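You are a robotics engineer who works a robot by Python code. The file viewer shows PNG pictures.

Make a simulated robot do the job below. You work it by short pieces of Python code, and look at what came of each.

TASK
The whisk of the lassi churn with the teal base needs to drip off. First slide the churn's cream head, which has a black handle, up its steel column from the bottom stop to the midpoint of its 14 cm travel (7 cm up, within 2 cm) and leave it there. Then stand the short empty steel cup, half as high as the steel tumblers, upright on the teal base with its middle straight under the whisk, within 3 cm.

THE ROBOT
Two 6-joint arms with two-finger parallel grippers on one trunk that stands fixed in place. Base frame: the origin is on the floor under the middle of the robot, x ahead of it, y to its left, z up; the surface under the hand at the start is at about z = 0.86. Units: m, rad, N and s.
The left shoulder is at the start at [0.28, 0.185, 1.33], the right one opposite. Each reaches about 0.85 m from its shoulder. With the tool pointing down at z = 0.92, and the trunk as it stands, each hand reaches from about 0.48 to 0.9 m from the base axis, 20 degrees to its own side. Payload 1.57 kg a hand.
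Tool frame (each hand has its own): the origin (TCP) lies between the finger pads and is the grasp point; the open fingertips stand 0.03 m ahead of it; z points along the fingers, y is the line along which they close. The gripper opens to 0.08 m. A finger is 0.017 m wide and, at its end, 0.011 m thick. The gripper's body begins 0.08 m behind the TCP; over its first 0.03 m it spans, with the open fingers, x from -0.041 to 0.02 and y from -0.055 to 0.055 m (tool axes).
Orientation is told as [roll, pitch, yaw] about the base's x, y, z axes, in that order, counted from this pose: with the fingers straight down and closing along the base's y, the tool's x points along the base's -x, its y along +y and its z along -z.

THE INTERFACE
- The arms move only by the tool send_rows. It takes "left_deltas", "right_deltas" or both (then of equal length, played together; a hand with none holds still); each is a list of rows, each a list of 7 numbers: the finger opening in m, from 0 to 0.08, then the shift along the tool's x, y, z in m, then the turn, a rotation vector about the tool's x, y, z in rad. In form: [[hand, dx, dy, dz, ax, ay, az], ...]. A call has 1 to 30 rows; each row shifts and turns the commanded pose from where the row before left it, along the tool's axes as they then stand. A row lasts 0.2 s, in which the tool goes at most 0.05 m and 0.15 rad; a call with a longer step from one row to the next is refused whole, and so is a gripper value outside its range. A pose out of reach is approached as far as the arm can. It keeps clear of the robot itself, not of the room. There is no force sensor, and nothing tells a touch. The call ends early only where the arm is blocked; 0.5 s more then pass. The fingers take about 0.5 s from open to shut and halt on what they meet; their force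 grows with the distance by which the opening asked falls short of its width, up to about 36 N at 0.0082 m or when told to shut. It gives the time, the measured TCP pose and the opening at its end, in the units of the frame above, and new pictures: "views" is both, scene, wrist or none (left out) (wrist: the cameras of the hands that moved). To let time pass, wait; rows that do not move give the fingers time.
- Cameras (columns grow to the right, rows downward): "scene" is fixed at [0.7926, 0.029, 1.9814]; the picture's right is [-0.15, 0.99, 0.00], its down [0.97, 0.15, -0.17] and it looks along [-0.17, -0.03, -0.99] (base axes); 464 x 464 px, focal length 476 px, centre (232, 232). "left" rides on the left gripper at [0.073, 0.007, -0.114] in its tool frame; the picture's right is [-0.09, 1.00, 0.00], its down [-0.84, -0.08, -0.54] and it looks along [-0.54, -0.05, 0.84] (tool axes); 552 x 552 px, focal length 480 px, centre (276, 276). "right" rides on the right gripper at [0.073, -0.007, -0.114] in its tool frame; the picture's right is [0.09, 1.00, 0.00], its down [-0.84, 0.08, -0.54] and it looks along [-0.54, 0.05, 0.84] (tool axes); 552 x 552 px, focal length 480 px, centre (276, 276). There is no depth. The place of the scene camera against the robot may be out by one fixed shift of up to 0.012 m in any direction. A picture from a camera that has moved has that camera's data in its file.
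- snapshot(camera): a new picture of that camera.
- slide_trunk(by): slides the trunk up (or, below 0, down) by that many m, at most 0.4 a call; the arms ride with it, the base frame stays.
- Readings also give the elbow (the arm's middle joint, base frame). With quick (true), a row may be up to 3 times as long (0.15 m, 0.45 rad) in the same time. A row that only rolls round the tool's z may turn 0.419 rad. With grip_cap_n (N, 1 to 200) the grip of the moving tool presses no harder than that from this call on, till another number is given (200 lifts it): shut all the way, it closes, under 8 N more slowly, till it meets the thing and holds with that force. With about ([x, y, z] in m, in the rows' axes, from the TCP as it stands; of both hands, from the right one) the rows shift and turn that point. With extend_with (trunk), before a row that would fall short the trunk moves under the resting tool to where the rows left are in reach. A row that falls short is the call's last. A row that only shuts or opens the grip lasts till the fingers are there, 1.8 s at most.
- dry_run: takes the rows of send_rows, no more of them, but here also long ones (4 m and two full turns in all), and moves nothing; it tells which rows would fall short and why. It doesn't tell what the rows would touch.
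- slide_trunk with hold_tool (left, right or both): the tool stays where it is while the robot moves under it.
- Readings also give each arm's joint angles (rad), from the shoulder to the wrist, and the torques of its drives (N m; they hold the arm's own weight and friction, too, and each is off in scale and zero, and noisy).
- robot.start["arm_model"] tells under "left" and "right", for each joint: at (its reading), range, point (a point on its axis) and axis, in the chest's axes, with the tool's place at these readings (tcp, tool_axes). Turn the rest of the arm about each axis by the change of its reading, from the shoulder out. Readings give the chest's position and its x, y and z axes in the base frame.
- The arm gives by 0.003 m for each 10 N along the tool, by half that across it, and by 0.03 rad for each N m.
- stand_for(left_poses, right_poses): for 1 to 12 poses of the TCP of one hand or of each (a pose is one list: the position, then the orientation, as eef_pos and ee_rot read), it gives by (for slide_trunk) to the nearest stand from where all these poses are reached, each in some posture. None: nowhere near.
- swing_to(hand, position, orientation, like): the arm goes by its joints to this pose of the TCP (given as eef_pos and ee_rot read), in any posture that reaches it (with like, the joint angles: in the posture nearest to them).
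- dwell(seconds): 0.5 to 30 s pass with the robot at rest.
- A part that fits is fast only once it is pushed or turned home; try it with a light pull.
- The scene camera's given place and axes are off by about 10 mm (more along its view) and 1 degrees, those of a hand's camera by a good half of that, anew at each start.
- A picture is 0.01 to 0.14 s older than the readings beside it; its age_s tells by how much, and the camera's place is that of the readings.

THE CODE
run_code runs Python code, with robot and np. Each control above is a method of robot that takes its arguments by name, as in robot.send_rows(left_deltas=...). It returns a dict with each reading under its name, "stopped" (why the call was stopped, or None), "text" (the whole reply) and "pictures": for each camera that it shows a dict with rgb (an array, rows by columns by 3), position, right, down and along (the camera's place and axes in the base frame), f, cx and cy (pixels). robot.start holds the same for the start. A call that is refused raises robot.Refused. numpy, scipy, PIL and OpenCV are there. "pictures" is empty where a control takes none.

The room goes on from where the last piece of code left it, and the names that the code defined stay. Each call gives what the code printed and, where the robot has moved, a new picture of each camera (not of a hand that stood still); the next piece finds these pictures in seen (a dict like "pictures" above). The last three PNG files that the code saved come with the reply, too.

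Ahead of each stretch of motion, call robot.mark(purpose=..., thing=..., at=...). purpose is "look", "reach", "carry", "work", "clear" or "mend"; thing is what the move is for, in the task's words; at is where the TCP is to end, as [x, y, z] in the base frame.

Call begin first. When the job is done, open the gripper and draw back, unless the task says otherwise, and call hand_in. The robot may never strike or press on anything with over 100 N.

Request:
begin()

```text
The code runs in /workdir/runs/start0.
clock: 0.0
left_eef_pos: [0.5643, 0.2272, 1.438]
left_ee_rot: [0.0, 0.002, 0.0]
left_gripper_width: 0.0799
left_joint angles: [0.152, -0.124, 0.0, 1.806, 0.0, 1.459, -0.152]
left_joint torques: [-0.18, -5.69, 0.17, -5.72, -0.04, 0.02, -0.03]
left_elbow: [0.2744, 0.1815, 1.6616]
right_eef_pos: [0.584, -0.1762, 1.3926]
right_ee_rot: [-0.001, 0.002, 0.0]
right_gripper_width: 0.0798
right_joint angles: [-0.03, -0.07, 0.0, 1.908, 0.0, 1.304, 0.03]
right_joint torques: [-0.32, -6.04, 0.33, -6.36, 0.08, -0.01, -0.05]
right_elbow: [0.2927, -0.1842, 1.6588]
trunk travel left (down, up): [-0.925, 0.065]
chest position: [0.2802, -0.0007, 1.3307]
chest axes: [[1.0, 0.0, -0.0001], [0.0, 1.0, 0.0], [0.0001, 0.0, 1.0]]
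at 0 s; pictures: scene, right, left
```

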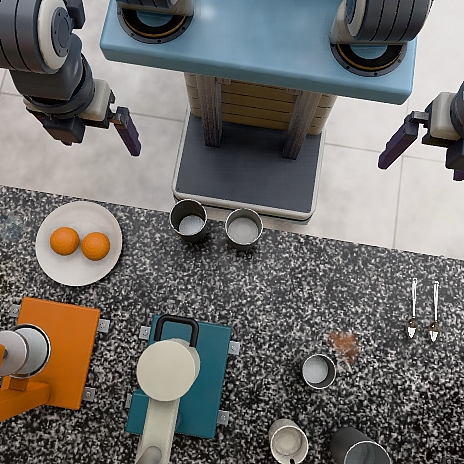

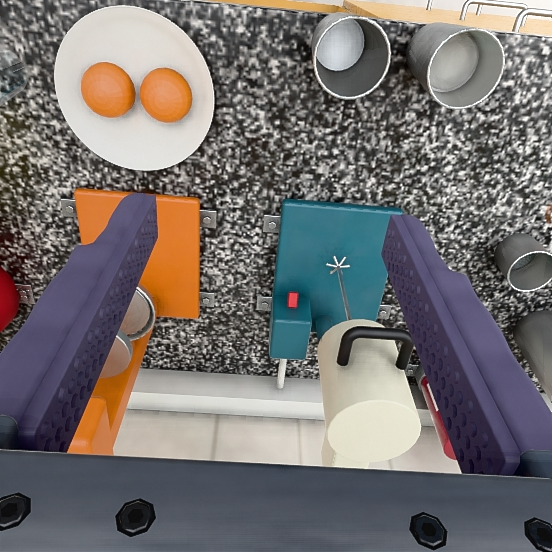

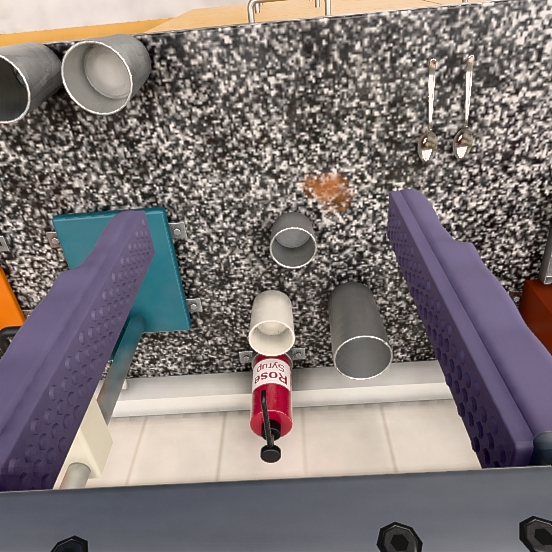

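```python
from PIL import Image
import numpy as np
S=robot.start
print(S.keys())
for k,p in S['pictures'].items():
    print(k,{a:(np.round(b,4).tolist() if a!='rgb' else b.shape) for a,b in p.items()})
    Image.fromarray(p['rgb']).resize((p['rgb'].shape[1]*2,)*2,Image.LANCZOS).save(f'start_{k}.png')
print(S['arm_model'])
```

```text
dict_keys(['stopped', 'text', 'clock', 'left_eef_pos', 'left_ee_rot', 'left_gripper_width', 'left_joint angles', 'left_joint torques', 'left_elbow', 'right_eef_pos', 'right_ee_rot', 'right_gripper_width', 'right_joint angles', 'right_joint torques', 'right_elbow', 'trunk travel left (down, up)', 'chest position', 'chest axes', 'pictures', 'arm_model'])
scene {'position': [0.7926, 0.029, 1.9814], 'right': [-0.1539, 0.9881, 0.0], 'down': [0.9737, 0.1517, -0.17], 'along': [-0.168, -0.0262, -0.9854], 'f': 476.2, 'cx': 232.0, 'cy': 232.0, 'age_s': 0.08, 'rgb': (464, 464, 3)}
right {'position': [0.5115, -0.1834, 1.5062], 'right': [-0.0927, 0.9957, -0.0008], 'down': [0.8369, 0.0784, 0.5417], 'along': [0.5394, 0.0496, -0.8406], 'f': 479.7, 'cx': 276.0, 'cy': 276.0, 'age_s': 0.088, 'rgb': (552, 552, 3)}
left {'position': [0.4925, 0.2344, 1.5514], 'right': [0.0911, 0.9959, 0.0011], 'down': [0.8363, -0.077, 0.5428], 'along': [0.5407, -0.0485, -0.8399], 'f': 479.7, 'cx': 276.0, 'cy': 276.0, 'age_s': 0.084, 'rgb': (552, 552, 3)}
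{'left': {'at': [0.15115, -0.12444, 0.0, 1.80729, -0.00017, 1.4591, -0.15115], 'range': [[-1.95477, 1.95477], [-0.31416, 2.70526], [0.0, 0.0], [0.03491, 2.56563], [-2.86234, 2.86234], [-2.00713, 2.00713], [-3.00197, 3.00197]], 'point': [[-0.0001, 0.185, -0.0999], [-0.0001, 0.185, 0.0001], [-0.0122, 0.1832, 0.0979], [-0.0056, 0.1842, 0.3306], [0.0899, 0.1987, 0.3554], [0.2846, 0.2284, 0.3333], [0.2846, 0.2284, 0.2633]], 'axis': [[-0.0001, 0.0, 1.0], [-0.1506, 0.9886, 0.0], [0.0, 0.0, 0.0], [-0.1506, 0.9886, 0.0], [-0.9824, -0.1496, 0.1117], [-0.1505, 0.9886, 0.0001], [0.0002, -0.0001, 1.0]], 'slides': [False, False, False, False, False, False, False], 'tcp': [0.2845, 0.2284, 0.1083], 'tool_axes': [[-1.0, 0.0, 0.0002], [0.0, 1.0, 0.0001], [-0.0002, 0.0001, -1.0]]}, 'right': {'at': [-0.03019, -0.06929, 0.0, 1.90677, 0.0, 1.30428, 0.03019], 'range': [[-1.95477, 1.95477], [-0.31416, 2.70526], [0.0, 0.0], [0.03491, 2.56563], [-2.86234, 2.86234], [-2.00713, 2.00713], [-3.00197, 3.00197]], 'point': [[-0.0001, -0.185, -0.0999], [-0.0001, -0.185, 0.0001], [-0.0069, -0.1852, 0.0985], [0.0125, -0.1846, 0.3304], [0.1118, -0.1816, 0.3401], [0.3029, -0.1759, 0.2878], [0.3029, -0.1759, 0.2178]], 'axis': [[0.0001, 0.0, -1.0], [-0.0301, 0.9995, 0.0], [0.0, 0.0, 0.0], [-0.0301, 0.9995, 0.0], [0.9642, 0.0291, -0.2635], [-0.0301, 0.9995, -0.0001], [-0.0001, -0.0001, -1.0]], 'slides': [False, False, False, False, False, False, False], 'tcp': [0.3028, -0.1759, 0.0628], 'tool_axes': [[-1.0, 0.0001, 0.0001], [0.0001, 1.0, -0.0001], [-0.0001, -0.0001, -1.0]]}}
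at 0 s; pictures: start_scene.png, start_right.png, start_left.png
```

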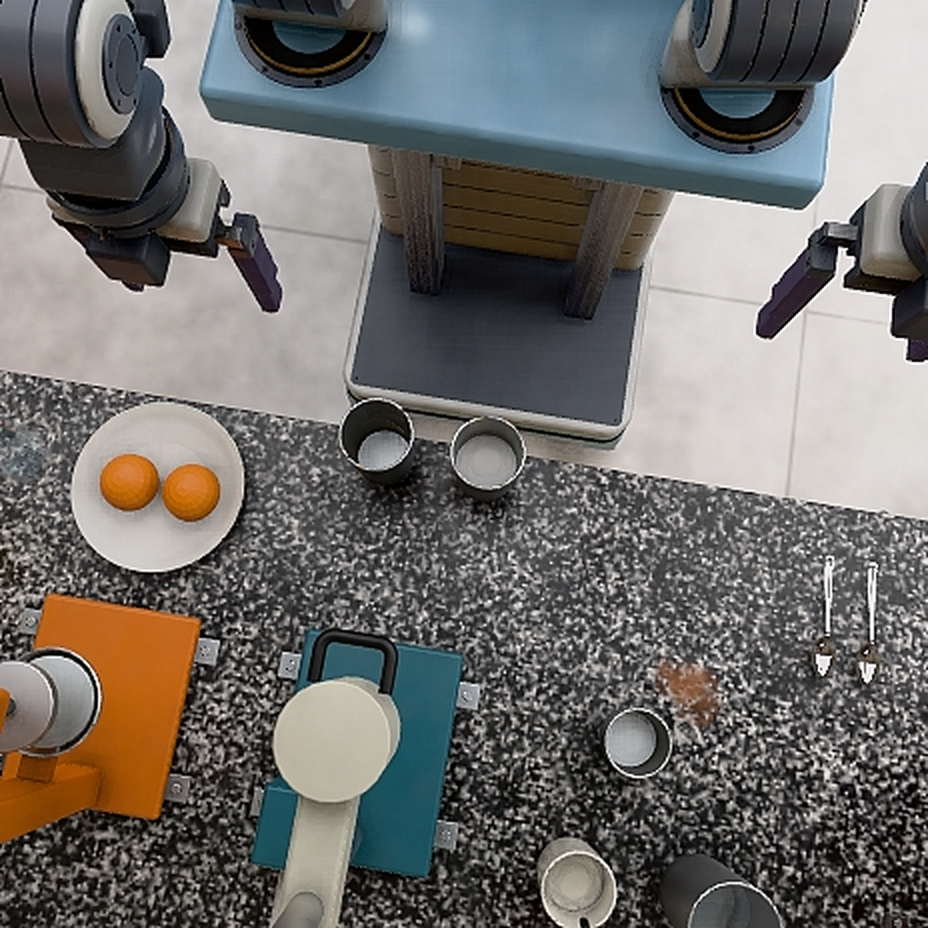

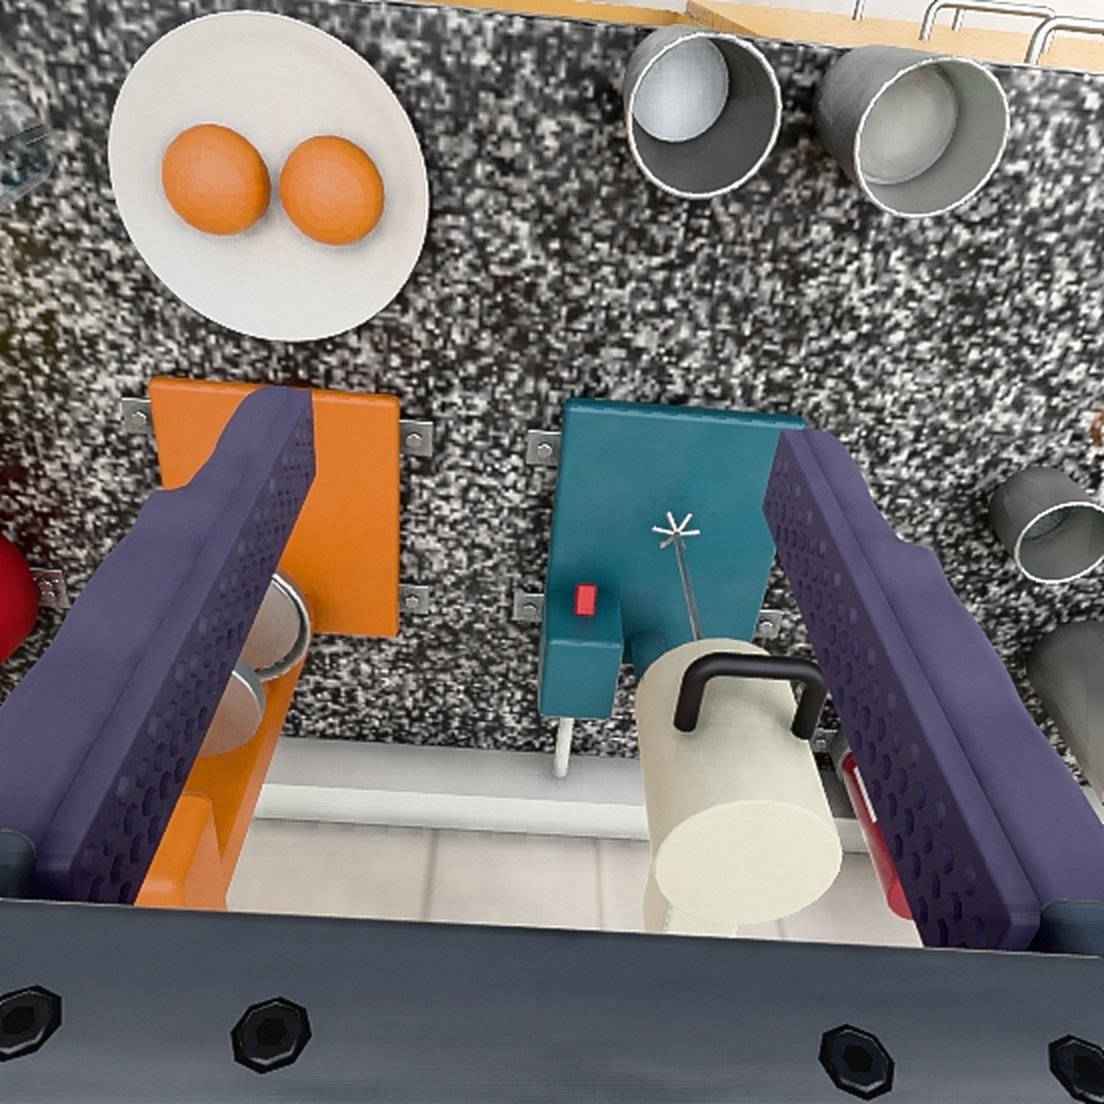

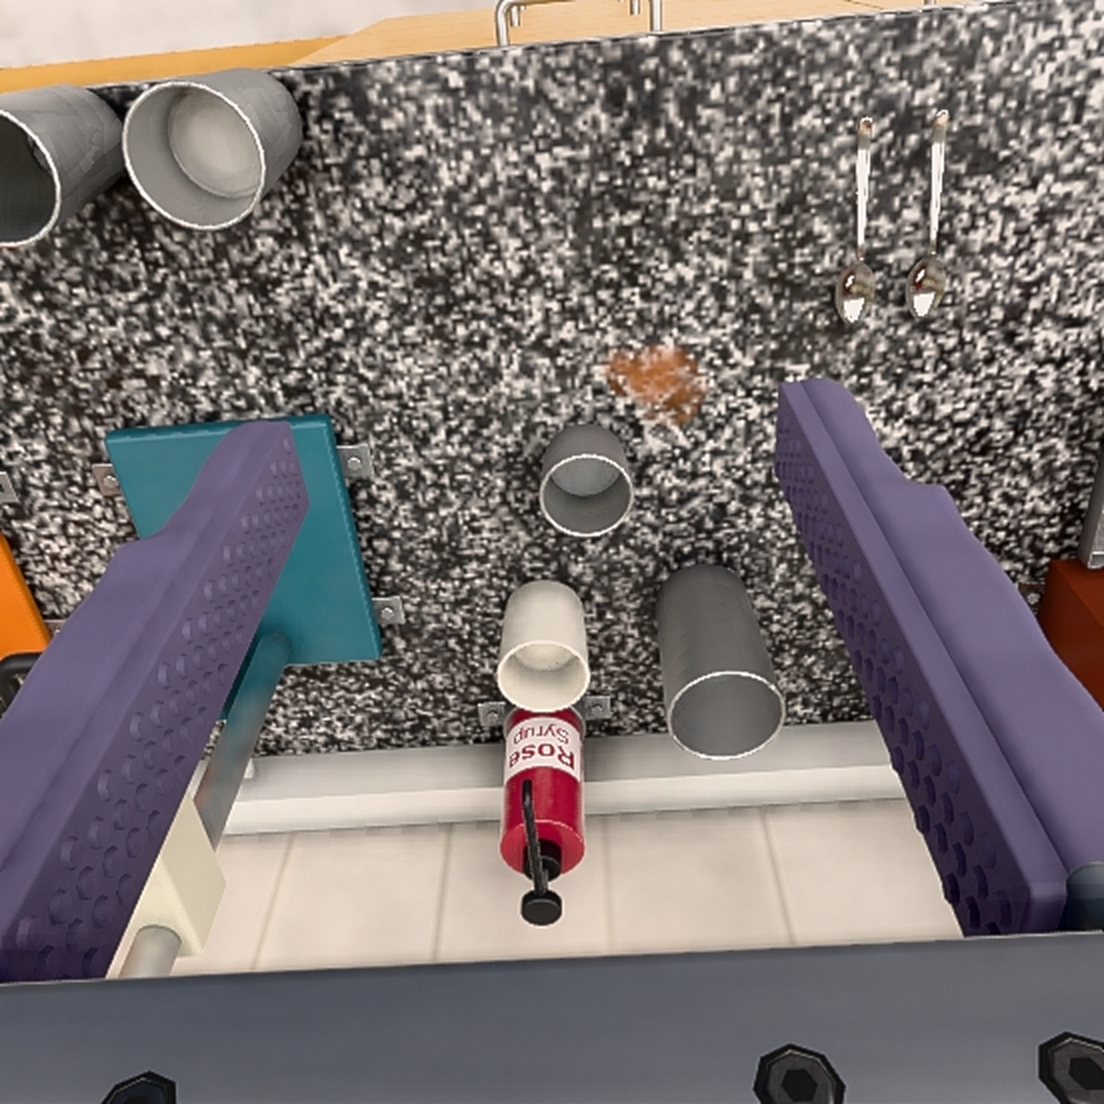

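```python
from PIL import ImageDraw
P0={k:dict(v) for k,v in S['pictures'].items()}
def ray(p,u,v):
    d=np.array(p['along'])+np.array(p['right'])*(u-p['cx'])/p['f']+np.array(p['down'])*(v-p['cy'])/p['f']
    return np.array(p['position']),d/np.linalg.norm(d)
def onz(p,u,v,z):
    o,d=ray(p,u,v); return o+d*(z-o[2])/d[2]
def tri(*obs):
    A=np.zeros((3,3));b=np.zeros(3);rs=[]
    for p,u,v in obs:
        o,d=ray(p,u,v);M=np.eye(3)-np.outer(d,d);A+=M;b+=M@o;rs.append((o,M))
    x=np.linalg.solve(A,b)
    return x,[round(float(np.linalg.norm(M@(x-o))),4) for o,M in rs]
def proj(p,X):
    X=np.array(X)-np.array(p['position']);z=X@np.array(p['along'])
    return np.array([p['cx']+p['f']*(X@np.array(p['right']))/z,p['cy']+p['f']*(X@np.array(p['down']))/z])
def crop(p,box,name,s=6,step=20,pts=None):
    x0,y0,x1,y1=box
    im=Image.fromarray(p['rgb']).crop(box).resize(((x1-x0)*s,(y1-y0)*s),Image.BICUBIC)
    d=ImageDraw.Draw(im)
    for x in range((x0//step+1)*step,x1,step):
        d.line([((x-x0)*s,0),((x-x0)*s,10)],fill=(255,255,0),width=2);d.text(((x-x0)*s+3,10),str(x),fill=(255,255,0))
    for y in range((y0//step+1)*step,y1,step):
        d.line([(0,(y-y0)*s),(10,(y-y0)*s)],fill=(255,255,0),width=2);d.text((12,(y-y0)*s-5),str(y),fill=(255,255,0))
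    if pts is not None:
        for u,v in pts:
            a,b=(u-x0)*s,(v-y0)*s
            d.ellipse([a-2,b-2,a+2,b+2],fill=(255,0,0))
    im.save(name)
crop(P0['scene'],(110,294,280,464),'a.png',6)
crop(P0['right'],(250,180,450,480),'b.png',4)
crop(P0['left'],(0,190,220,500),'c.png',4)
```

```text
at 0 s; pictures: a.png, b.png, c.png
```

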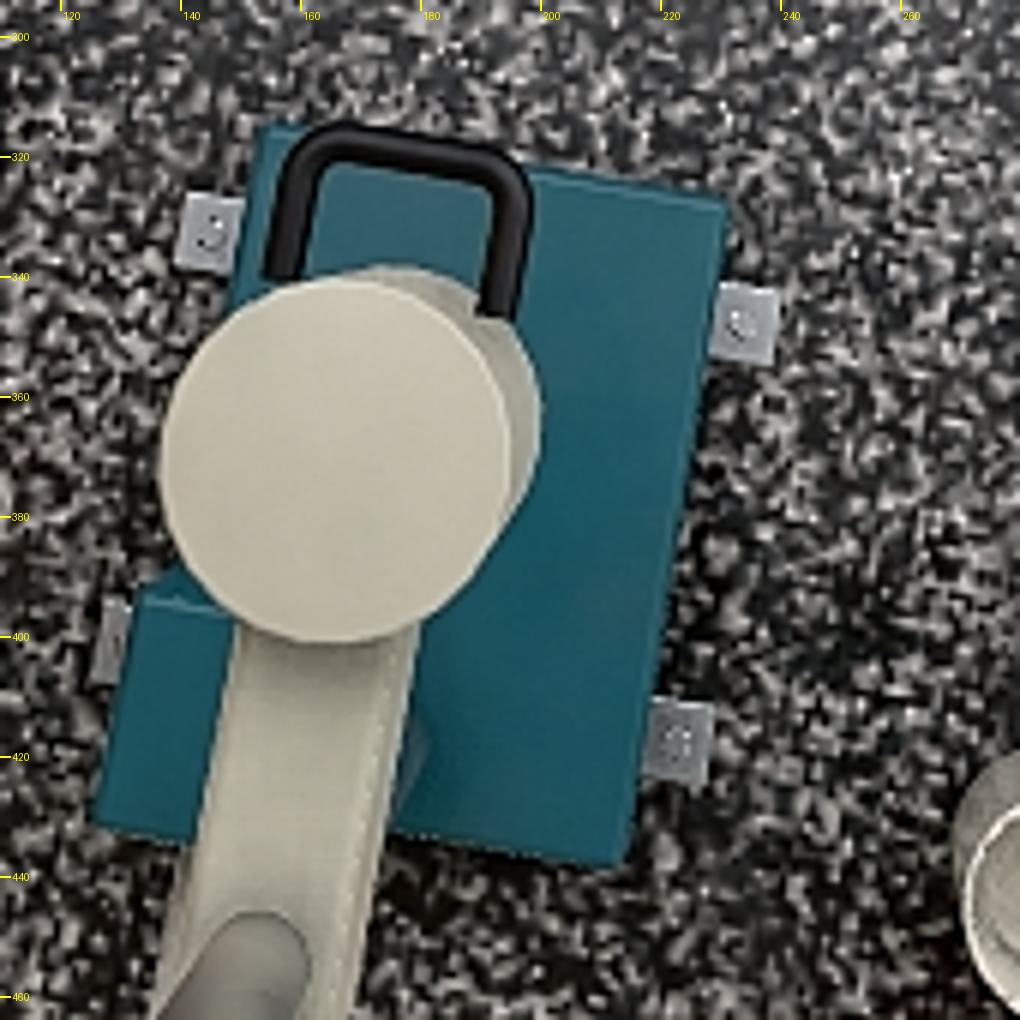

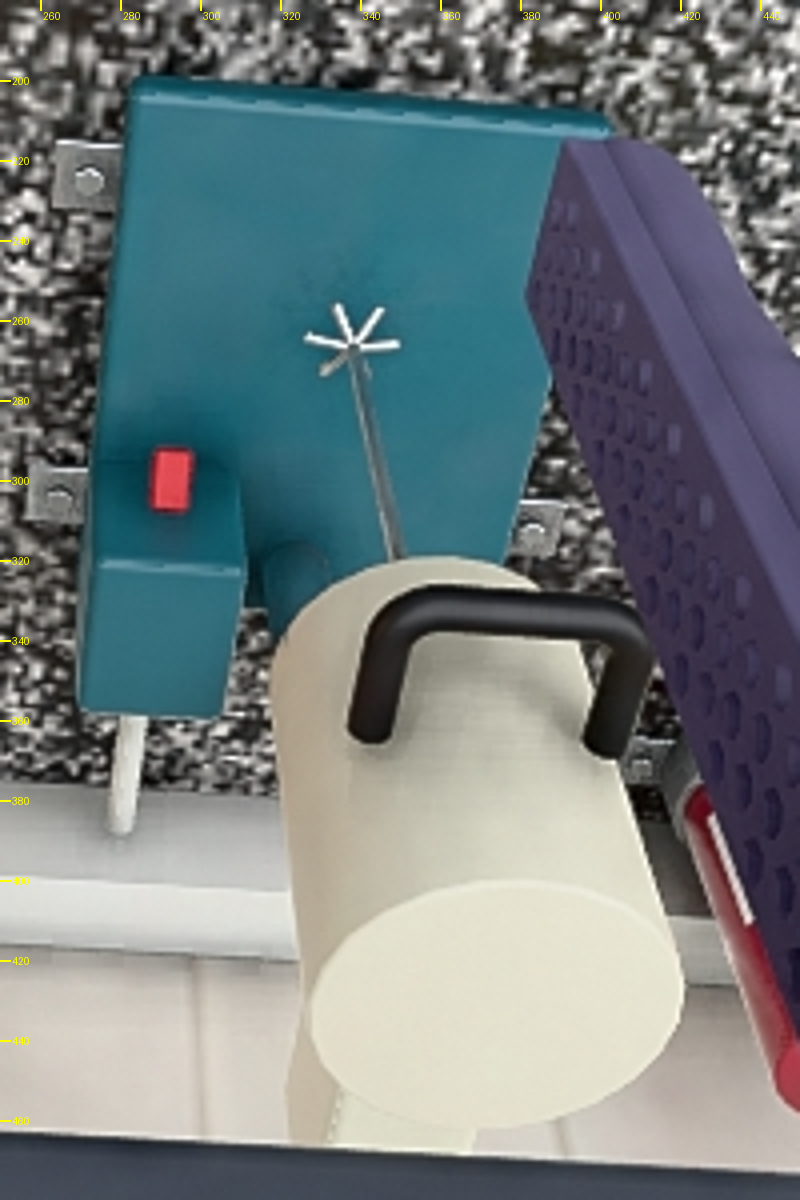

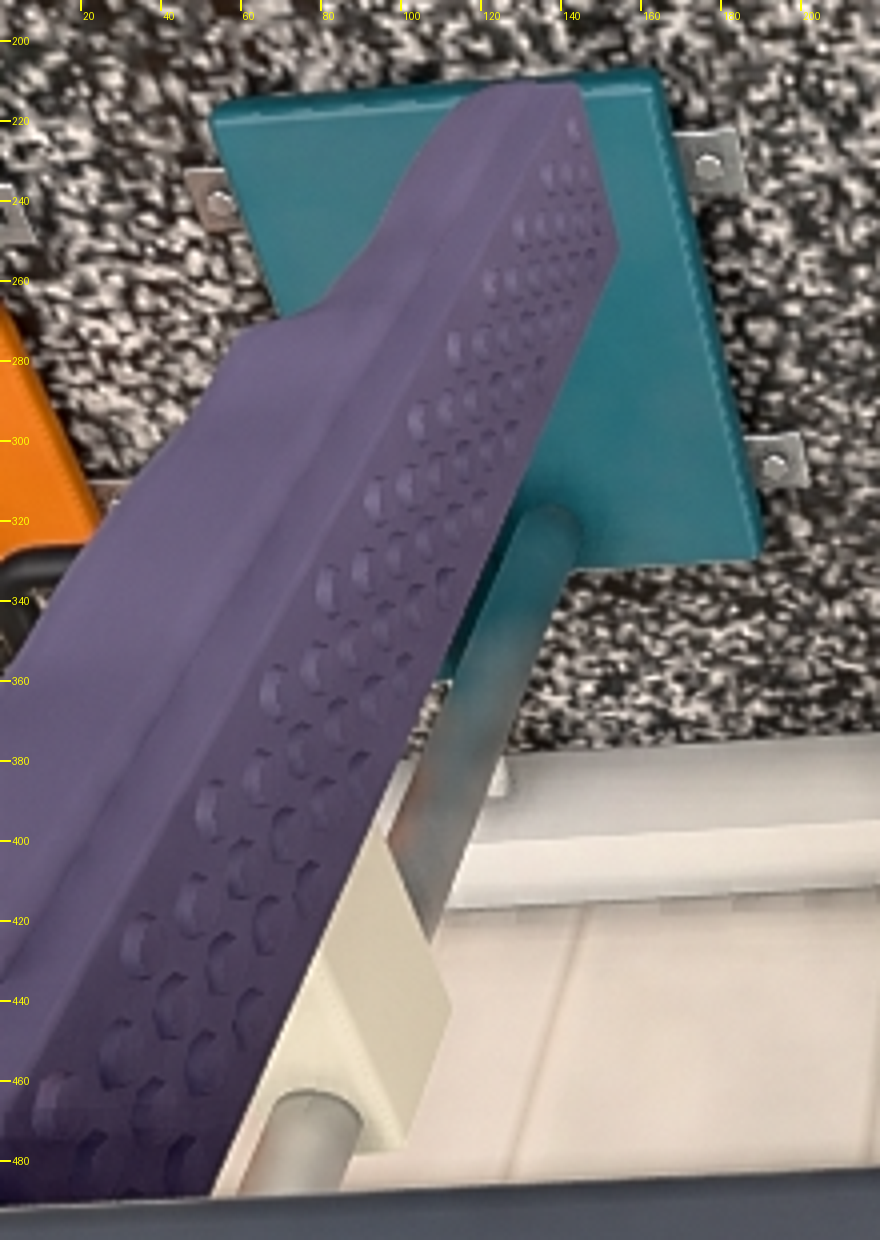

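```python
sc,R,L=P0['scene'],P0['right'],P0['left']
def s_(x,y): return (sc,110+x/6,294+y/6)
def r_(x,y): return (R,250+x/4,180+y/4)
def l_(x,y): return (L,0+x/4,190+y/4)
np.set_printoptions(precision=4,suppress=True)
print('screw FR',tri(s_(211,233),r_(89,180),l_(222,204)), tri(r_(89,180),l_(222,204)))
print('screw FL',tri(s_(741,323),l_(708,166)))
print('screw BL',tri(s_(679,741),l_(775,466),r_(533,531)),tri(l_(775,466),r_(533,531)))
for nm,ob in [('FRs',s_(211,233)),('FRr',r_(89,180)),('FRl',l_(222,204)),('FLs',s_(741,323)),('FLl',l_(708,166)),('BLs',s_(679,741)),('BLl',l_(775,466)),('BLr',r_(533,531))]:
    print(nm,onz(*ob,0.865))
print('base corner FR',tri(s_(263,130),r_(135,96),l_(214,120)))
print('base corner FL',tri(s_(725,207),l_(655,88)))
print('base corner BL',tri(s_(622,866),l_(760,555)))
print('head top',tri(s_(336,461),r_(497,1004)))
print('handle bar mid',tri(s_(405,152),r_(512,612)))
print('handle root R',tri(s_(283,280),r_(369,730)))
print('handle root L',tri(s_(497,313),r_(604,745)))
print('column base',tri(r_(297,570),l_(550,535)))
crop(sc,(250,330,420,464),'a.png',6)
crop(L,(230,190,410,400),'b.png',5)
crop(R,(472,215,552,315),'c.png',8)
```

```text
screw FR (array([ 0.856 , -0.1665,  0.8319]), [0.0111, 0.0098, 0.01]) (array([ 0.8366, -0.1593,  0.8593]), [0.0002, 0.0002])
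screw FL (array([0.8653, 0.0373, 0.8146]), [0.0089, 0.0089])
screw BL (array([1.015 , 0.0438, 0.829 ]), [0.0121, 0.0112, 0.0125]) (array([0.9863, 0.0423, 0.8593]), [0.0025, 0.0025])
FRs [ 0.865  -0.1615  0.865 ]
FRr [ 0.8336 -0.1595  0.865 ]
FRl [ 0.834  -0.1561  0.865 ]
FLs [0.8669 0.044  0.865 ]
FLl [0.835  0.0441 0.865 ]
BLs [1.0199 0.0445 0.865 ]
BLl [0.9852 0.0434 0.865 ]
BLr [0.979  0.0398 0.865 ]
base corner FR (array([ 0.8137, -0.1521,  0.8411]), [0.0107, 0.0088, 0.0098])
base corner FL (array([0.8216, 0.025 , 0.8253]), [0.0079, 0.0079])
base corner BL (array([1.0717, 0.0227, 0.8247]), [0.0091, 0.0091])
head top (array([ 0.8945, -0.0558,  1.1876]), [0.0072, 0.0072])
handle bar mid (array([ 0.8129, -0.0585,  1.133 ]), [0.0064, 0.0064])
handle root R (array([ 0.8549, -0.0873,  1.1334]), [0.0058, 0.0058])
handle root L (array([ 0.8541, -0.0248,  1.1337]), [0.0057, 0.0057])
column base (array([ 0.9996, -0.0582,  0.8805]), [0.0023, 0.0023])
at 0 s; pictures: a.png, b.png, c.png
```

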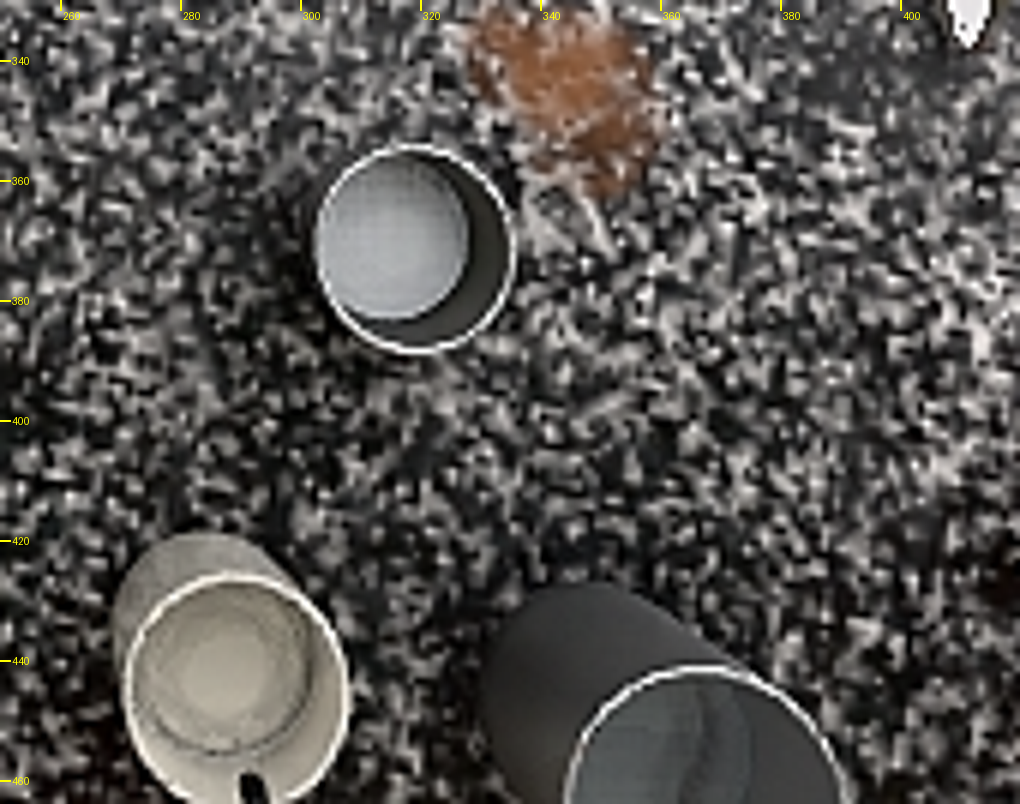

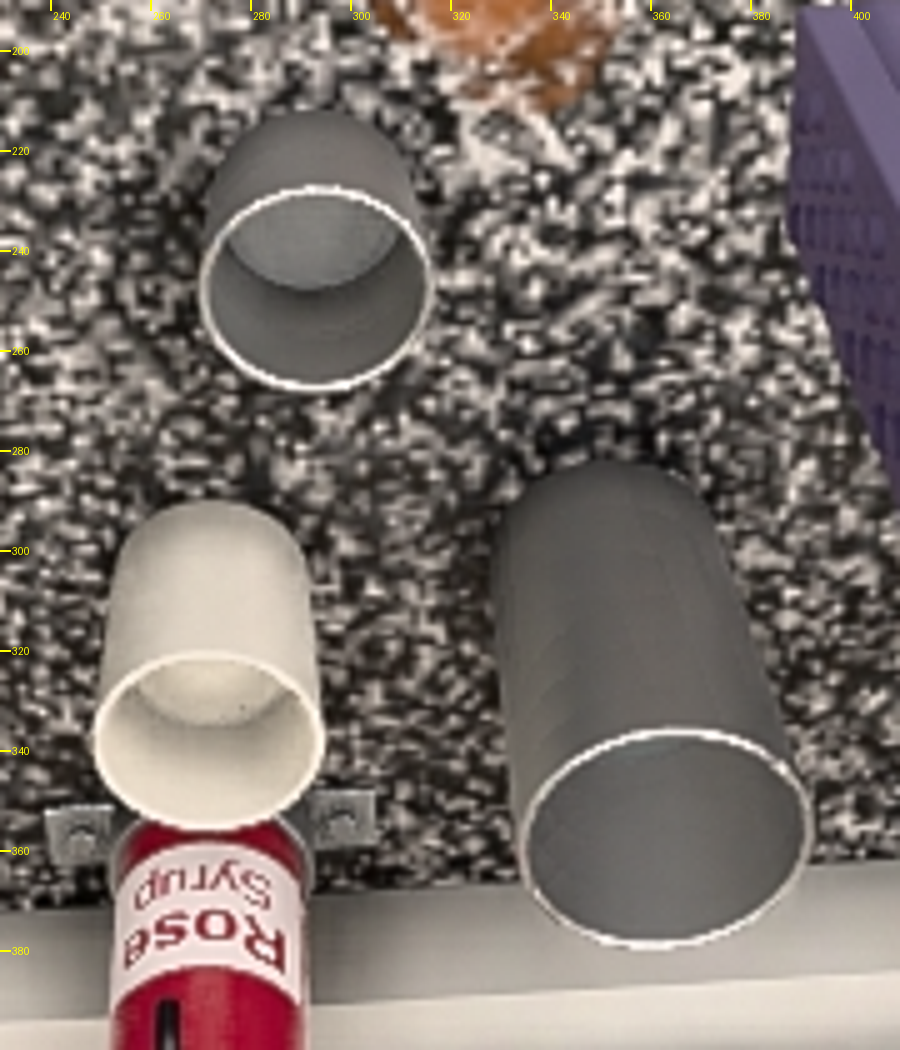

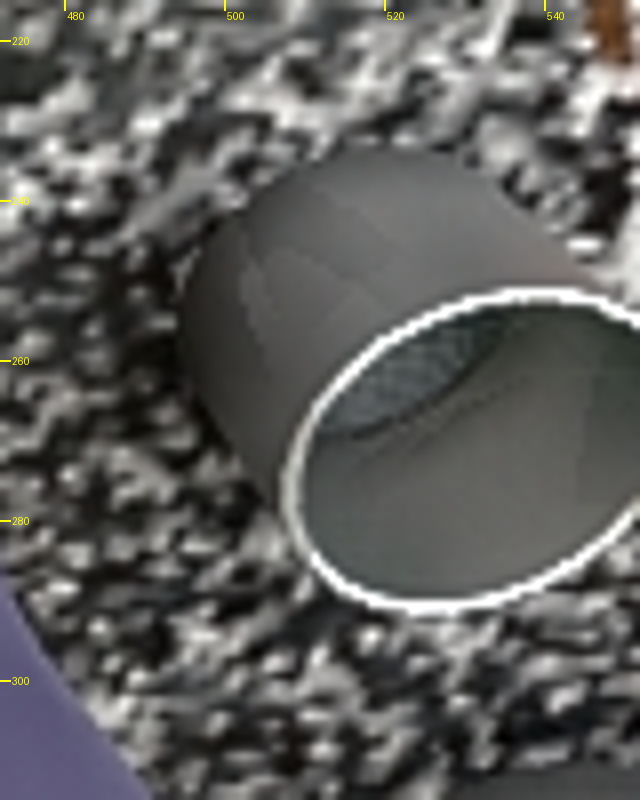

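```python
import cv2
from scipy.spatial.transform import Rotation as Rot
from scipy.optimize import least_squares
def projN(p,X):
    X=np.asarray(X)-np.array(p['position']);z=X@np.array(p['along'])
    return np.stack([p['cx']+p['f']*(X@np.array(p['right']))/z,p['cy']+p['f']*(X@np.array(p['down']))/z],-1)
def ortho(p,z,x0=0.5,x1=1.15,y0=-0.5,y1=0.6,res=0.0015):
    xs=np.arange(x0,x1,res);ys=np.arange(y0,y1,res)
    X,Y=np.meshgrid(xs,ys,indexing='ij')
    uv=projN(p,np.stack([X,Y,np.full_like(X,z)],-1))
    return cv2.remap(p['rgb'],(uv[...,0]-0.5).astype(np.float32),(uv[...,1]-0.5).astype(np.float32),cv2.INTER_CUBIC)
O={k:ortho(P0[k],0.86) for k in P0}
Image.fromarray(np.concatenate([O['scene'],O['right'],O['left']],0)).save('a.png')
def matches(pa,pb,z=0.86,w=16,sr=30,thr=0.6,x0=0.5,x1=1.15,y0=-0.5,y1=0.6,res=0.0015):
    A=cv2.cvtColor(ortho(pa,z,x0,x1,y0,y1,res),cv2.COLOR_RGB2GRAY).astype(np.float32);B=cv2.cvtColor(ortho(pb,z,x0,x1,y0,y1,res),cv2.COLOR_RGB2GRAY).astype(np.float32)
    mA=A>0
    def bp(I): return cv2.GaussianBlur(I,(0,0),1.0)-cv2.GaussianBlur(I,(0,0),4)
    A2,B2=bp(A),bp(B)
    out=[]
    for i in range(w+sr,A.shape[0]-w-sr,14):
        for j in range(w+sr,A.shape[1]-w-sr,14):
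            t=A2[i-w:i+w+1,j-w:j+w+1]
            # granite only
            sub=t[:32,:32].reshape(4,8,4,8).std(axis=(1,3))
            if sub.min()<5: continue
            r=cv2.matchTemplate(B2[i-w-sr:i+w+sr+1,j-w-sr:j+w+sr+1],t,cv2.TM_CCOEFF_NORMED)
            a,b=np.unravel_index(r.argmax(),r.shape)
            if r[a,b]<thr or a in(0,2*sr) or b in (0,2*sr): continue
            da=0.5*(r[a-1,b]-r[a+1,b])/(r[a-1,b]-2*r[a,b]+r[a+1,b]);db=0.5*(r[a,b-1]-r[a,b+1])/(r[a,b-1]-2*r[a,b]+r[a,b+1])
            Xa=np.array([x0+i*res,y0+j*res,z]);Xb=Xa+np.array([(a+da-sr)*res,(b+db-sr)*res,0])
            out.append((proj(pa,Xa),proj(pb,Xb),Xa,Xb,r[a,b]))
    return out
M={}
for a,b in [('scene','right'),('scene','left'),('right','left')]:
    M[a,b]=matches(P0[a],P0[b]);m=M[a,b]
    d=np.array([x[3]-x[2] for x in m]);print(a,b,len(m),d.mean(0),d.std(0))
```

```text
scene right 407 [-0.0289 -0.004   0.    ] [0.0118 0.0125 0.    ]
scene left 553 [-0.0303 -0.003   0.    ] [0.008  0.0078 0.    ]
right left 228 [-0.0013  0.004   0.    ] [0.0101 0.0115 0.    ]
at 0 s; pictures: a.png
```

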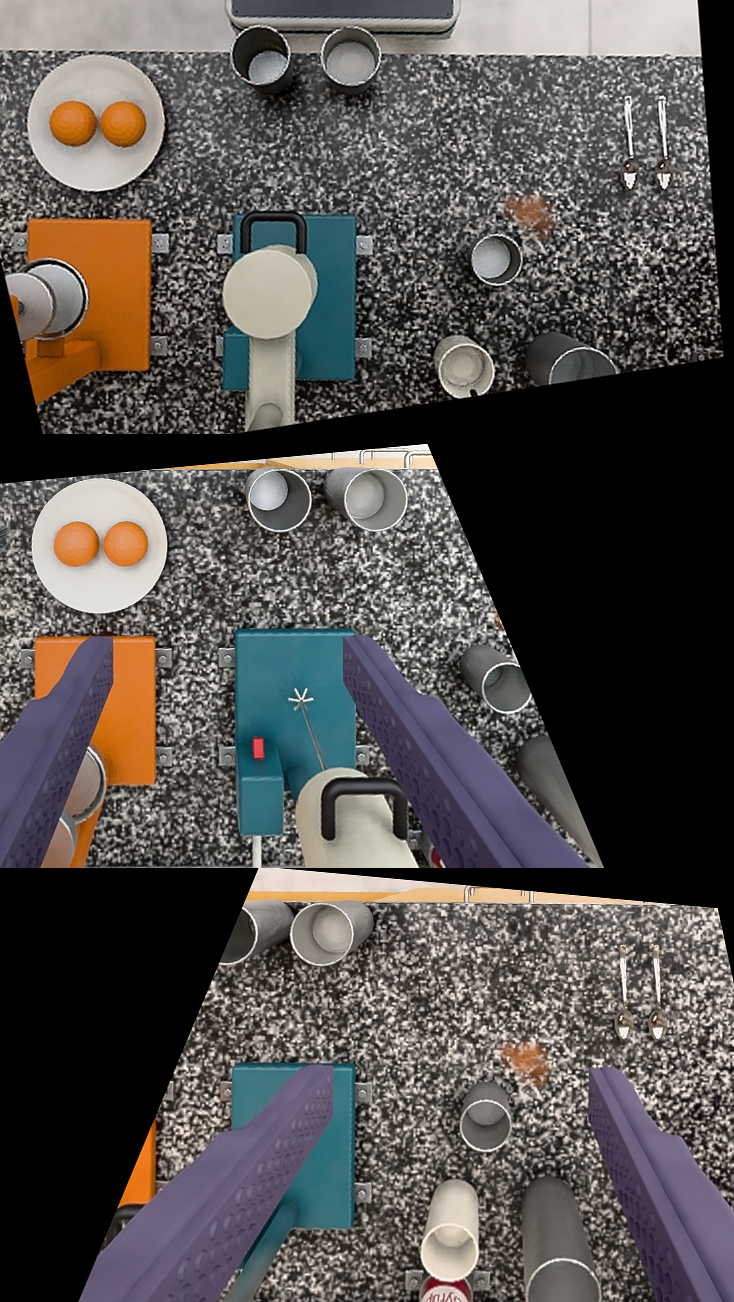

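```python
def corr(p,q):
    Rm=np.array([p['right'],p['down'],p['along']]).T
    U,_,Vt=np.linalg.svd(Rm);Rm=U@Vt
    R2=Rm@Rot.from_rotvec(q[3:]).as_matrix()
    o=dict(p);o['position']=np.array(p['position'])+Rm@q[:3];o['right'],o['down'],o['along']=R2.T
    return o
def onzN(p,uv,z):
    d=np.array(p['along'])+np.outer((uv[:,0]-p['cx'])/p['f'],p['right'])+np.outer((uv[:,1]-p['cy'])/p['f'],p['down'])
    o=np.array(p['position']);return o+d*((z-o[2])/d[:,2])[:,None]
def clean(m):
    d=np.array([x[3]-x[2] for x in m]);med=np.median(d,0)
    return [x for x,dd in zip(m,d) if np.linalg.norm(dd-med)<0.012]
MM={k:clean(v) for k,v in M.items()}
names=['scene','right','left']
extra=[(s_(336,461),r_(497,1004)),(s_(405,152),r_(512,612))]
def res(q,show=False):
    C={n:corr(P0[n],q[6*i:6*i+6]) for i,n in enumerate(names)};z=q[18];r=[]
    for (a,b),m in MM.items():
        ua=np.array([x[0] for x in m]);ub=np.array([x[1] for x in m])
        e=(onzN(C[a],ua,z)-onzN(C[b],ub,z))[:,:2]
        if show: print(a,b,len(m),np.median(np.abs(e),0))
        r.append(e.ravel()/0.001)
    r.append(q[:6]/np.array([.007,.007,.012,.012,.012,.012]))
    r.append(q[6:12]/np.array([.003,.003,.005,.006,.006,.006]))
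    r.append(q[12:18]/np.array([.003,.003,.005,.006,.006,.006]))
    r.append([(z-0.86)/0.005])
    return np.concatenate(r)
q0=np.zeros(19);q0[18]=.86
sol=least_squares(res,q0,loss='soft_l1');Q=sol.x;print(Q[:18].reshape(3,6),Q[18]);res(Q,True)
C0={n:corr(P0[n],Q[6*i:6*i+6]) for i,n in enumerate(names)}
sc,R,L=C0['scene'],C0['right'],C0['left']
print('screw FR',tri(s_(211,233),r_(89,180),l_(222,204)))
print('screw FL',tri(s_(741,323),l_(708,166)))
print('screw BL',tri(s_(679,741),l_(775,466),r_(533,531)))
print('base corner FR',tri(s_(263,130),r_(135,96),l_(214,120)))
print('base corner FL',tri(s_(725,207),l_(655,88)))
print('base corner BL',tri(s_(622,866),l_(760,555)))
print('head top',tri(s_(336,461),r_(497,1004)))
print('handle bar mid',tri(s_(405,152),r_(512,612)))
print('handle root R',tri(s_(283,280),r_(369,730)))
print('handle root L',tri(s_(497,313),r_(604,745)))
print('column base',tri(r_(297,570),l_(550,535)))
print('cup rim',tri((sc,250+415/6,330+249/6),(L,230+316/5,190+288/5),(R,472+490/8,215+450/8)))
print('tumbler1',tri((sc,377/2,436/2),(R,706/2,113/2)))
print('tumbler2',tri((sc,488/2,453/2),(R,932/2,135/2),(L,193/2,155/2)))
print('white',tri((sc,250+237/6,330+693/6),(L,230+209/5,190+740/5)))
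```

```text
[[ 0.0018 -0.0073  0.0592  0.0242  0.0005 -0.0083]
 [ 0.0121 -0.0003  0.0007 -0.003  -0.      0.0062]
 [-0.0122  0.001   0.0114  0.0034 -0.0022 -0.0076]] 0.8911750358190347
scene right 305 [0.0001 0.0001]
scene left 517 [0.0001 0.0001]
right left 199 [0.     0.0001]
screw FR (array([ 0.8186, -0.1481,  0.8972]), [0.0003, 0.0003, 0.0005])
screw FL (array([0.8188, 0.0406, 0.8967]), [0.0001, 0.0001])
screw BL (array([0.9587, 0.0414, 0.8973]), [0.0006, 0.0005, 0.0005])
base corner FR (array([ 0.7809, -0.1354,  0.9048]), [0.0007, 0.0004, 0.0006])
base corner FL (array([0.7809, 0.0294, 0.9055]), [0.001, 0.001])
base corner BL (array([0.9989, 0.0292, 0.9061]), [0.0004, 0.0004])
head top (array([ 0.8518, -0.0527,  1.2209]), [0.0004, 0.0004])
handle bar mid (array([ 0.7785, -0.0553,  1.1726]), [0.0003, 0.0003])
handle root R (array([ 0.8157, -0.0809,  1.1731]), [0.0005, 0.0005])
handle root L (array([ 0.8149, -0.0253,  1.1739]), [0.0006, 0.0006])
column base (array([ 0.9729, -0.0533,  0.9151]), [0.0008, 0.0008])
cup rim (array([0.8334, 0.2147, 0.9467]), [0.0007, 0.0005, 0.0007])
tumbler1 (array([ 0.5793, -0.0893,  0.9959]), [0.0011, 0.0011])
tumbler2 (array([0.5791, 0.0219, 1.0018]), [0.0013, 0.0012, 0.0008])
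white (array([0.9737, 0.1715, 0.9738]), [0.0001, 0.0001])
at 0 s; pictures: none, as the robot has not moved
```

```python
def res(q,show=False):
    C={n:corr(P0[n],q[6*i:6*i+6]) for i,n in enumerate(names)};z=q[18];r=[]
    for (a,b),m in MM.items():
        ua=np.array([x[0] for x in m]);ub=np.array([x[1] for x in m])
        e=(projN(C[b],onzN(C[a],ua,z))-ub).ravel()/0.4
        if show: print(a,b,len(m),np.median(np.abs(e))*0.4)
        e=np.sign(e)*np.sqrt(np.log1p(e**2))
        r.append(e)
    r.append(q[:6]/np.array([.007,.007,.012,.012,.012,.012]))
    r.append(q[6:12]/np.array([.003,.003,.005,.006,.006,.006]))
    r.append(q[12:18]/np.array([.003,.003,.005,.006,.006,.006]))
    r.append([(z-0.86)/0.005])
    return np.concatenate(r)
sol=least_squares(res,Q,x_scale=0.01);Q=sol.x;print(Q[:18].reshape(3,6),Q[18]);res(Q,True)
C0={n:corr(P0[n],Q[6*i:6*i+6]) for i,n in enumerate(names)}
sc,R,L=C0['scene'],C0['right'],C0['left']
def report():
    print('screw FR',tri(s_(211,233),r_(89,180),l_(222,204)))
    print('screw FL',tri(s_(741,323),l_(708,166)))
    print('screw BL',tri(s_(679,741),l_(775,466),r_(533,531)))
    print('base corner FR',tri(s_(263,130),r_(135,96),l_(214,120)))
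    print('base corner FL',tri(s_(725,207),l_(655,88)))
    print('base corner BL',tri(s_(622,866),l_(760,555)))
    print('head top',tri(s_(336,461),r_(497,1004)))
    print('handle bar mid',tri(s_(405,152),r_(512,612)))
    print('handle root R',tri(s_(283,280),r_(369,730)))
    print('handle root L',tri(s_(497,313),r_(604,745)))
    print('column base',tri(r_(297,570),l_(550,535)))
    print('cup rim',tri((sc,250+415/6,330+249/6),(L,230+316/5,190+288/5),(R,472+490/8,215+450/8)))
    print('tumbler1',tri((sc,377/2,436/2),(R,706/2,113/2)))
    print('tumbler2',tri((sc,488/2,453/2),(R,932/2,135/2),(L,193/2,155/2)))
    print('white',tri((sc,250+237/6,330+693/6),(L,230+209/5,190+740/5)))
report()
```

```text
[[-0.0001  0.001   0.0242  0.0243  0.0012 -0.0088]
 [-0.0004 -0.0007 -0.0065 -0.0035  0.0016  0.0063]
 [ 0.0007  0.0019  0.0013  0.0041 -0.0019 -0.0078]] 0.8579780484645801
scene right 305 0.059735177499504744
scene left 517 0.040990949151861855
right left 199 0.032565304140334206
screw FR (array([ 0.8354, -0.1582,  0.8644]), [0.0003, 0.0004, 0.0005])
screw FL (array([0.8355, 0.0425, 0.8638]), [0.0001, 0.0001])
screw BL (array([0.9844, 0.0435, 0.8646]), [0.0006, 0.0005, 0.0005])
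base corner FR (array([ 0.7953, -0.1448,  0.8725]), [0.0007, 0.0004, 0.0006])
base corner FL (array([0.7952, 0.0305, 0.8732]), [0.0011, 0.0011])
base corner BL (array([1.0273, 0.0305, 0.8738]), [0.0004, 0.0004])
head top (array([ 0.8708, -0.0571,  1.2087]), [0.0004, 0.0004])
handle bar mid (array([ 0.7928, -0.0599,  1.1572]), [0.0002, 0.0002])
handle root R (array([ 0.8324, -0.0871,  1.1577]), [0.0006, 0.0006])
handle root L (array([ 0.8316, -0.0279,  1.1586]), [0.0007, 0.0007])
column base (array([ 0.9995, -0.0573,  0.8835]), [0.0009, 0.0009])
cup rim (array([0.8511, 0.2278, 0.9172]), [0.0008, 0.0005, 0.0008])
tumbler1 (array([ 0.5808, -0.096 ,  0.9691]), [0.0011, 0.0011])
tumbler2 (array([0.5804, 0.0223, 0.9755]), [0.0014, 0.0012, 0.0008])
white (array([1.0004, 0.1818, 0.9459]), [0.0, 0.0])
at 0 s; pictures: none, as the robot has not moved
```

```python
def online(p,u,v,xy):
    o,d=ray(p,u,v);t=((np.array(xy)-o[:2])@d[:2])/(d[:2]@d[:2]);return o+t*d
print('whisk hub',online(*r_(353,345),(0.8708,-0.0571)))
zw=online(*r_(353,345),(0.8708,-0.0571))[2]
for q in [(307,337),(398,344),(337,306),(381,310),(322,375)]: print(onz(*r_(*q),zw))
print('head rim',[onz(*s_(*q),1.2087) for q in [(162,461),(510,461),(336,279),(336,643)]])
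print('head bottom front',online(*r_(420,558),(0.8708-0.047,-0.06)))
print('bar edges',onz(*s_(408,130),1.157),onz(*s_(403,172),1.157))
print('cup rim L',[onz(L,230+a/5,190+b/5,0.9172) for a,b in [(203,290),(430,288),(317,188),(315,388)]])
print('cup bottom L',[onz(L,230+a/5,190+b/5,0.859) for a,b in [(317,109),(315,289)]])
print('switch box',tri(s_(138,600),r_(98,566)),tri(s_(95,822),r_(85,712)))
AM=S['arm_model']
def fk(side,q,chest=None,full=False):
    m=AM[side];Rm=np.eye(3);t=np.zeros(3);pts=[]
    for i in range(7):
        ax=np.array(m['axis'][i]);p=np.array(m['point'][i]);pts.append(Rm@p+t)
        if np.linalg.norm(ax)<.5: continue
        Ri=Rot.from_rotvec(ax/np.linalg.norm(ax)*(q[i]-m['at'][i])).as_matrix()
        t=t+Rm@(p-Ri@p);Rm=Rm@Ri
    c=np.array(S['chest position'] if chest is None else chest)
    pos=Rm@np.array(m['tcp'])+t+c;Rt=Rm@np.array(m['tool_axes']).T
    return (pos,Rt,np.array(pts)+c) if full else (pos,Rt)
R0=np.diag([-1.,1,-1])
def e2R(e): return Rot.from_euler('xyz',e).as_matrix()@R0
def R2e(Rm): return Rot.from_matrix(Rm@R0.T).as_euler('xyz')
def ik(side,pos,Rt,q0,chest=None):
    idx=[0,1,3,4,5,6];rg=np.array(AM[side]['range'])[idx]
    def f(x):
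        q=np.zeros(7);q[idx]=x;p,Rr=fk(side,q,chest)
        return np.r_[p-pos,0.2*Rot.from_matrix(Rr@Rt.T).as_rotvec()]
    s=least_squares(f,np.clip(np.array(q0)[idx],rg[:,0]+1e-3,rg[:,1]-1e-3),bounds=(rg[:,0],rg[:,1]))
    q=np.zeros(7);q[idx]=s.x;return q,np.linalg.norm(s.fun)
def toolR(pitch,yaw,roll=0):
    # pitch: lean of the fingers forward from straight down
    return Rot.from_euler('z',yaw).as_matrix()@Rot.from_euler('y',-pitch).as_matrix()@R0@Rot.from_euler('z',roll).as_matrix()
D=np.pi/180
for yaw in (0,15,25):
  for roll in (90,-90):
    Rt=toolR(90*D,yaw*D,roll*D)
    for p in ([0.781,-0.058,1.157]-0.06*Rt[:,2],[0.781,-0.058,1.157],[0.781,-0.058,1.227]):
        q,e=ik('right',np.array(p),Rt,[0,0.7,0,2.1,0,-1.2,0]);print(yaw,roll,np.round(p,3),q.round(2),round(e,4),Rt[:,0].round(2),fk('right',q,full=True)[2][3].round(2))
```

```text
whisk hub [ 0.8709 -0.0573  0.9105]
[ 0.8689 -0.0748  0.9105]
[ 0.869  -0.0409  0.9105]
[ 0.8548 -0.0658  0.9105]
[ 0.8551 -0.0496  0.9105]
[ 0.8849 -0.0668  0.9105]
head rim [array([ 0.8781, -0.1008,  1.2087]), array([ 0.8639, -0.0141,  1.2087]), array([ 0.8269, -0.0659,  1.2087]), array([ 0.914 , -0.0492,  1.2087])]
head bottom front [ 0.8263 -0.0668  1.0945]
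bar edges [ 0.7869 -0.0604  1.157 ] [ 0.7983 -0.0596  1.157 ]
cup rim L [array([0.8485, 0.1934, 0.9172]), array([0.8535, 0.2618, 0.9172]), array([0.817 , 0.23  , 0.9172]), array([0.8861, 0.2248, 0.9172])]
cup bottom L [array([0.8188, 0.2314, 0.859 ]), array([0.8837, 0.2265, 0.859 ])]
switch box (array([ 0.9549, -0.1448,  0.9451]), [0.0004, 0.0004]) (array([ 1.0257, -0.144 ,  0.9482]), [0.0005, 0.0005])
0 90 [ 0.721 -0.058  1.157] [-0.53  1.11  0.    2.35  0.56 -1.85  1.74] 0.0 [-0.  1. -0.] [ 0.55 -0.03  1.44]
0 90 [ 0.781 -0.058  1.157] [-0.43  1.09  0.    2.18  0.44 -1.69  1.63] 0.0 [-0.  1. -0.] [ 0.56 -0.06  1.45]
0 90 [ 0.781 -0.058  1.227] [-0.43  0.86  0.    2.29  0.43 -1.58  1.58] 0.0 [-0.  1. -0.] [ 0.53 -0.07  1.52]
0 -90 [ 0.721 -0.058  1.157] [-0.53  1.11  0.    2.35  0.56 -1.85 -1.4 ] 0.0 [-0. -1. -0.] [ 0.55 -0.03  1.44]
0 -90 [ 0.781 -0.058  1.157] [-0.43  1.09  0.    2.18  0.44 -1.69 -1.51] 0.0 [-0. -1. -0.] [ 0.56 -0.06  1.45]
0 -90 [ 0.781 -0.058  1.227] [-0.43  0.86  0.    2.29  0.43 -1.58 -1.57] 0.0 [-0. -1. -0.] [ 0.53 -0.07  1.52]
15 90 [ 0.723 -0.074  1.157] [-0.23  1.13  0.    2.41 -0.03 -1.97  1.56] 0.0 [-0.26  0.97 -0.  ] [ 0.58 -0.11  1.44]
15 90 [ 0.781 -0.058  1.157] [-0.24  1.09  0.    2.22 -0.02 -1.75  1.57] 0.0 [-0.26  0.97 -0.  ] [ 0.58 -0.11  1.45]
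15 90 [ 0.781 -0.058  1.227] [-0.24  0.85  0.    2.34 -0.02 -1.62  1.57] 0.0 [-0.26  0.97 -0.  ] [ 0.54 -0.12  1.52]
15 -90 [ 0.723 -0.074  1.157] [-0.24  1.13  0.    2.41 -0.03 -1.97 -1.58] 0.0 [ 0.26 -0.97 -0.  ] [ 0.58 -0.11  1.44]
15 -90 [ 0.781 -0.058  1.157] [-0.24  1.09  0.    2.22 -0.02 -1.75 -1.57] 0.0 [ 0.26 -0.97 -0.  ] [ 0.58 -0.11  1.45]
15 -90 [ 0.781 -0.058  1.227] [-0.24  0.85  0.    2.34 -0.02 -1.62 -1.57] 0.0 [ 0.26 -0.97 -0.  ] [ 0.54 -0.12  1.52]
25 90 [ 0.727 -0.083  1.157] [-0.03  1.12  0.    2.38 -0.43 -1.9   1.42] 0.0 [-0.42  0.91 -0.  ] [ 0.59 -0.18  1.44]
25 90 [ 0.781 -0.058  1.157] [-0.11  1.09  0.    2.2  -0.33 -1.72  1.52] 0.0 [-0.42  0.91 -0.  ] [ 0.59 -0.15  1.45]
25 90 [ 0.781 -0.058  1.227] [-0.11  0.86  0.    2.31 -0.33 -1.6   1.56] 0.0 [-0.42  0.91 -0.  ] [ 0.55 -0.16  1.52]
25 -90 [ 0.727 -0.083  1.157] [-0.03  1.12  0.    2.38 -0.43 -1.9  -1.72] 0.0 [ 0.42 -0.91 -0.  ] [ 0.59 -0.18  1.44]
25 -90 [ 0.781 -0.058  1.157] [-0.11  1.09  0.    2.2  -0.33 -1.72 -1.62] 0.0 [ 0.42 -0.91 -0.  ] [ 0.59 -0.15  1.45]
25 -90 [ 0.781 -0.058  1.227] [-0.11  0.86  0.    2.31 -0.33 -1.6  -1.58] 0.0 [ 0.42 -0.91 -0.  ] [ 0.55 -0.16  1.52]
at 0 s; pictures: none, as the robot has not moved
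```

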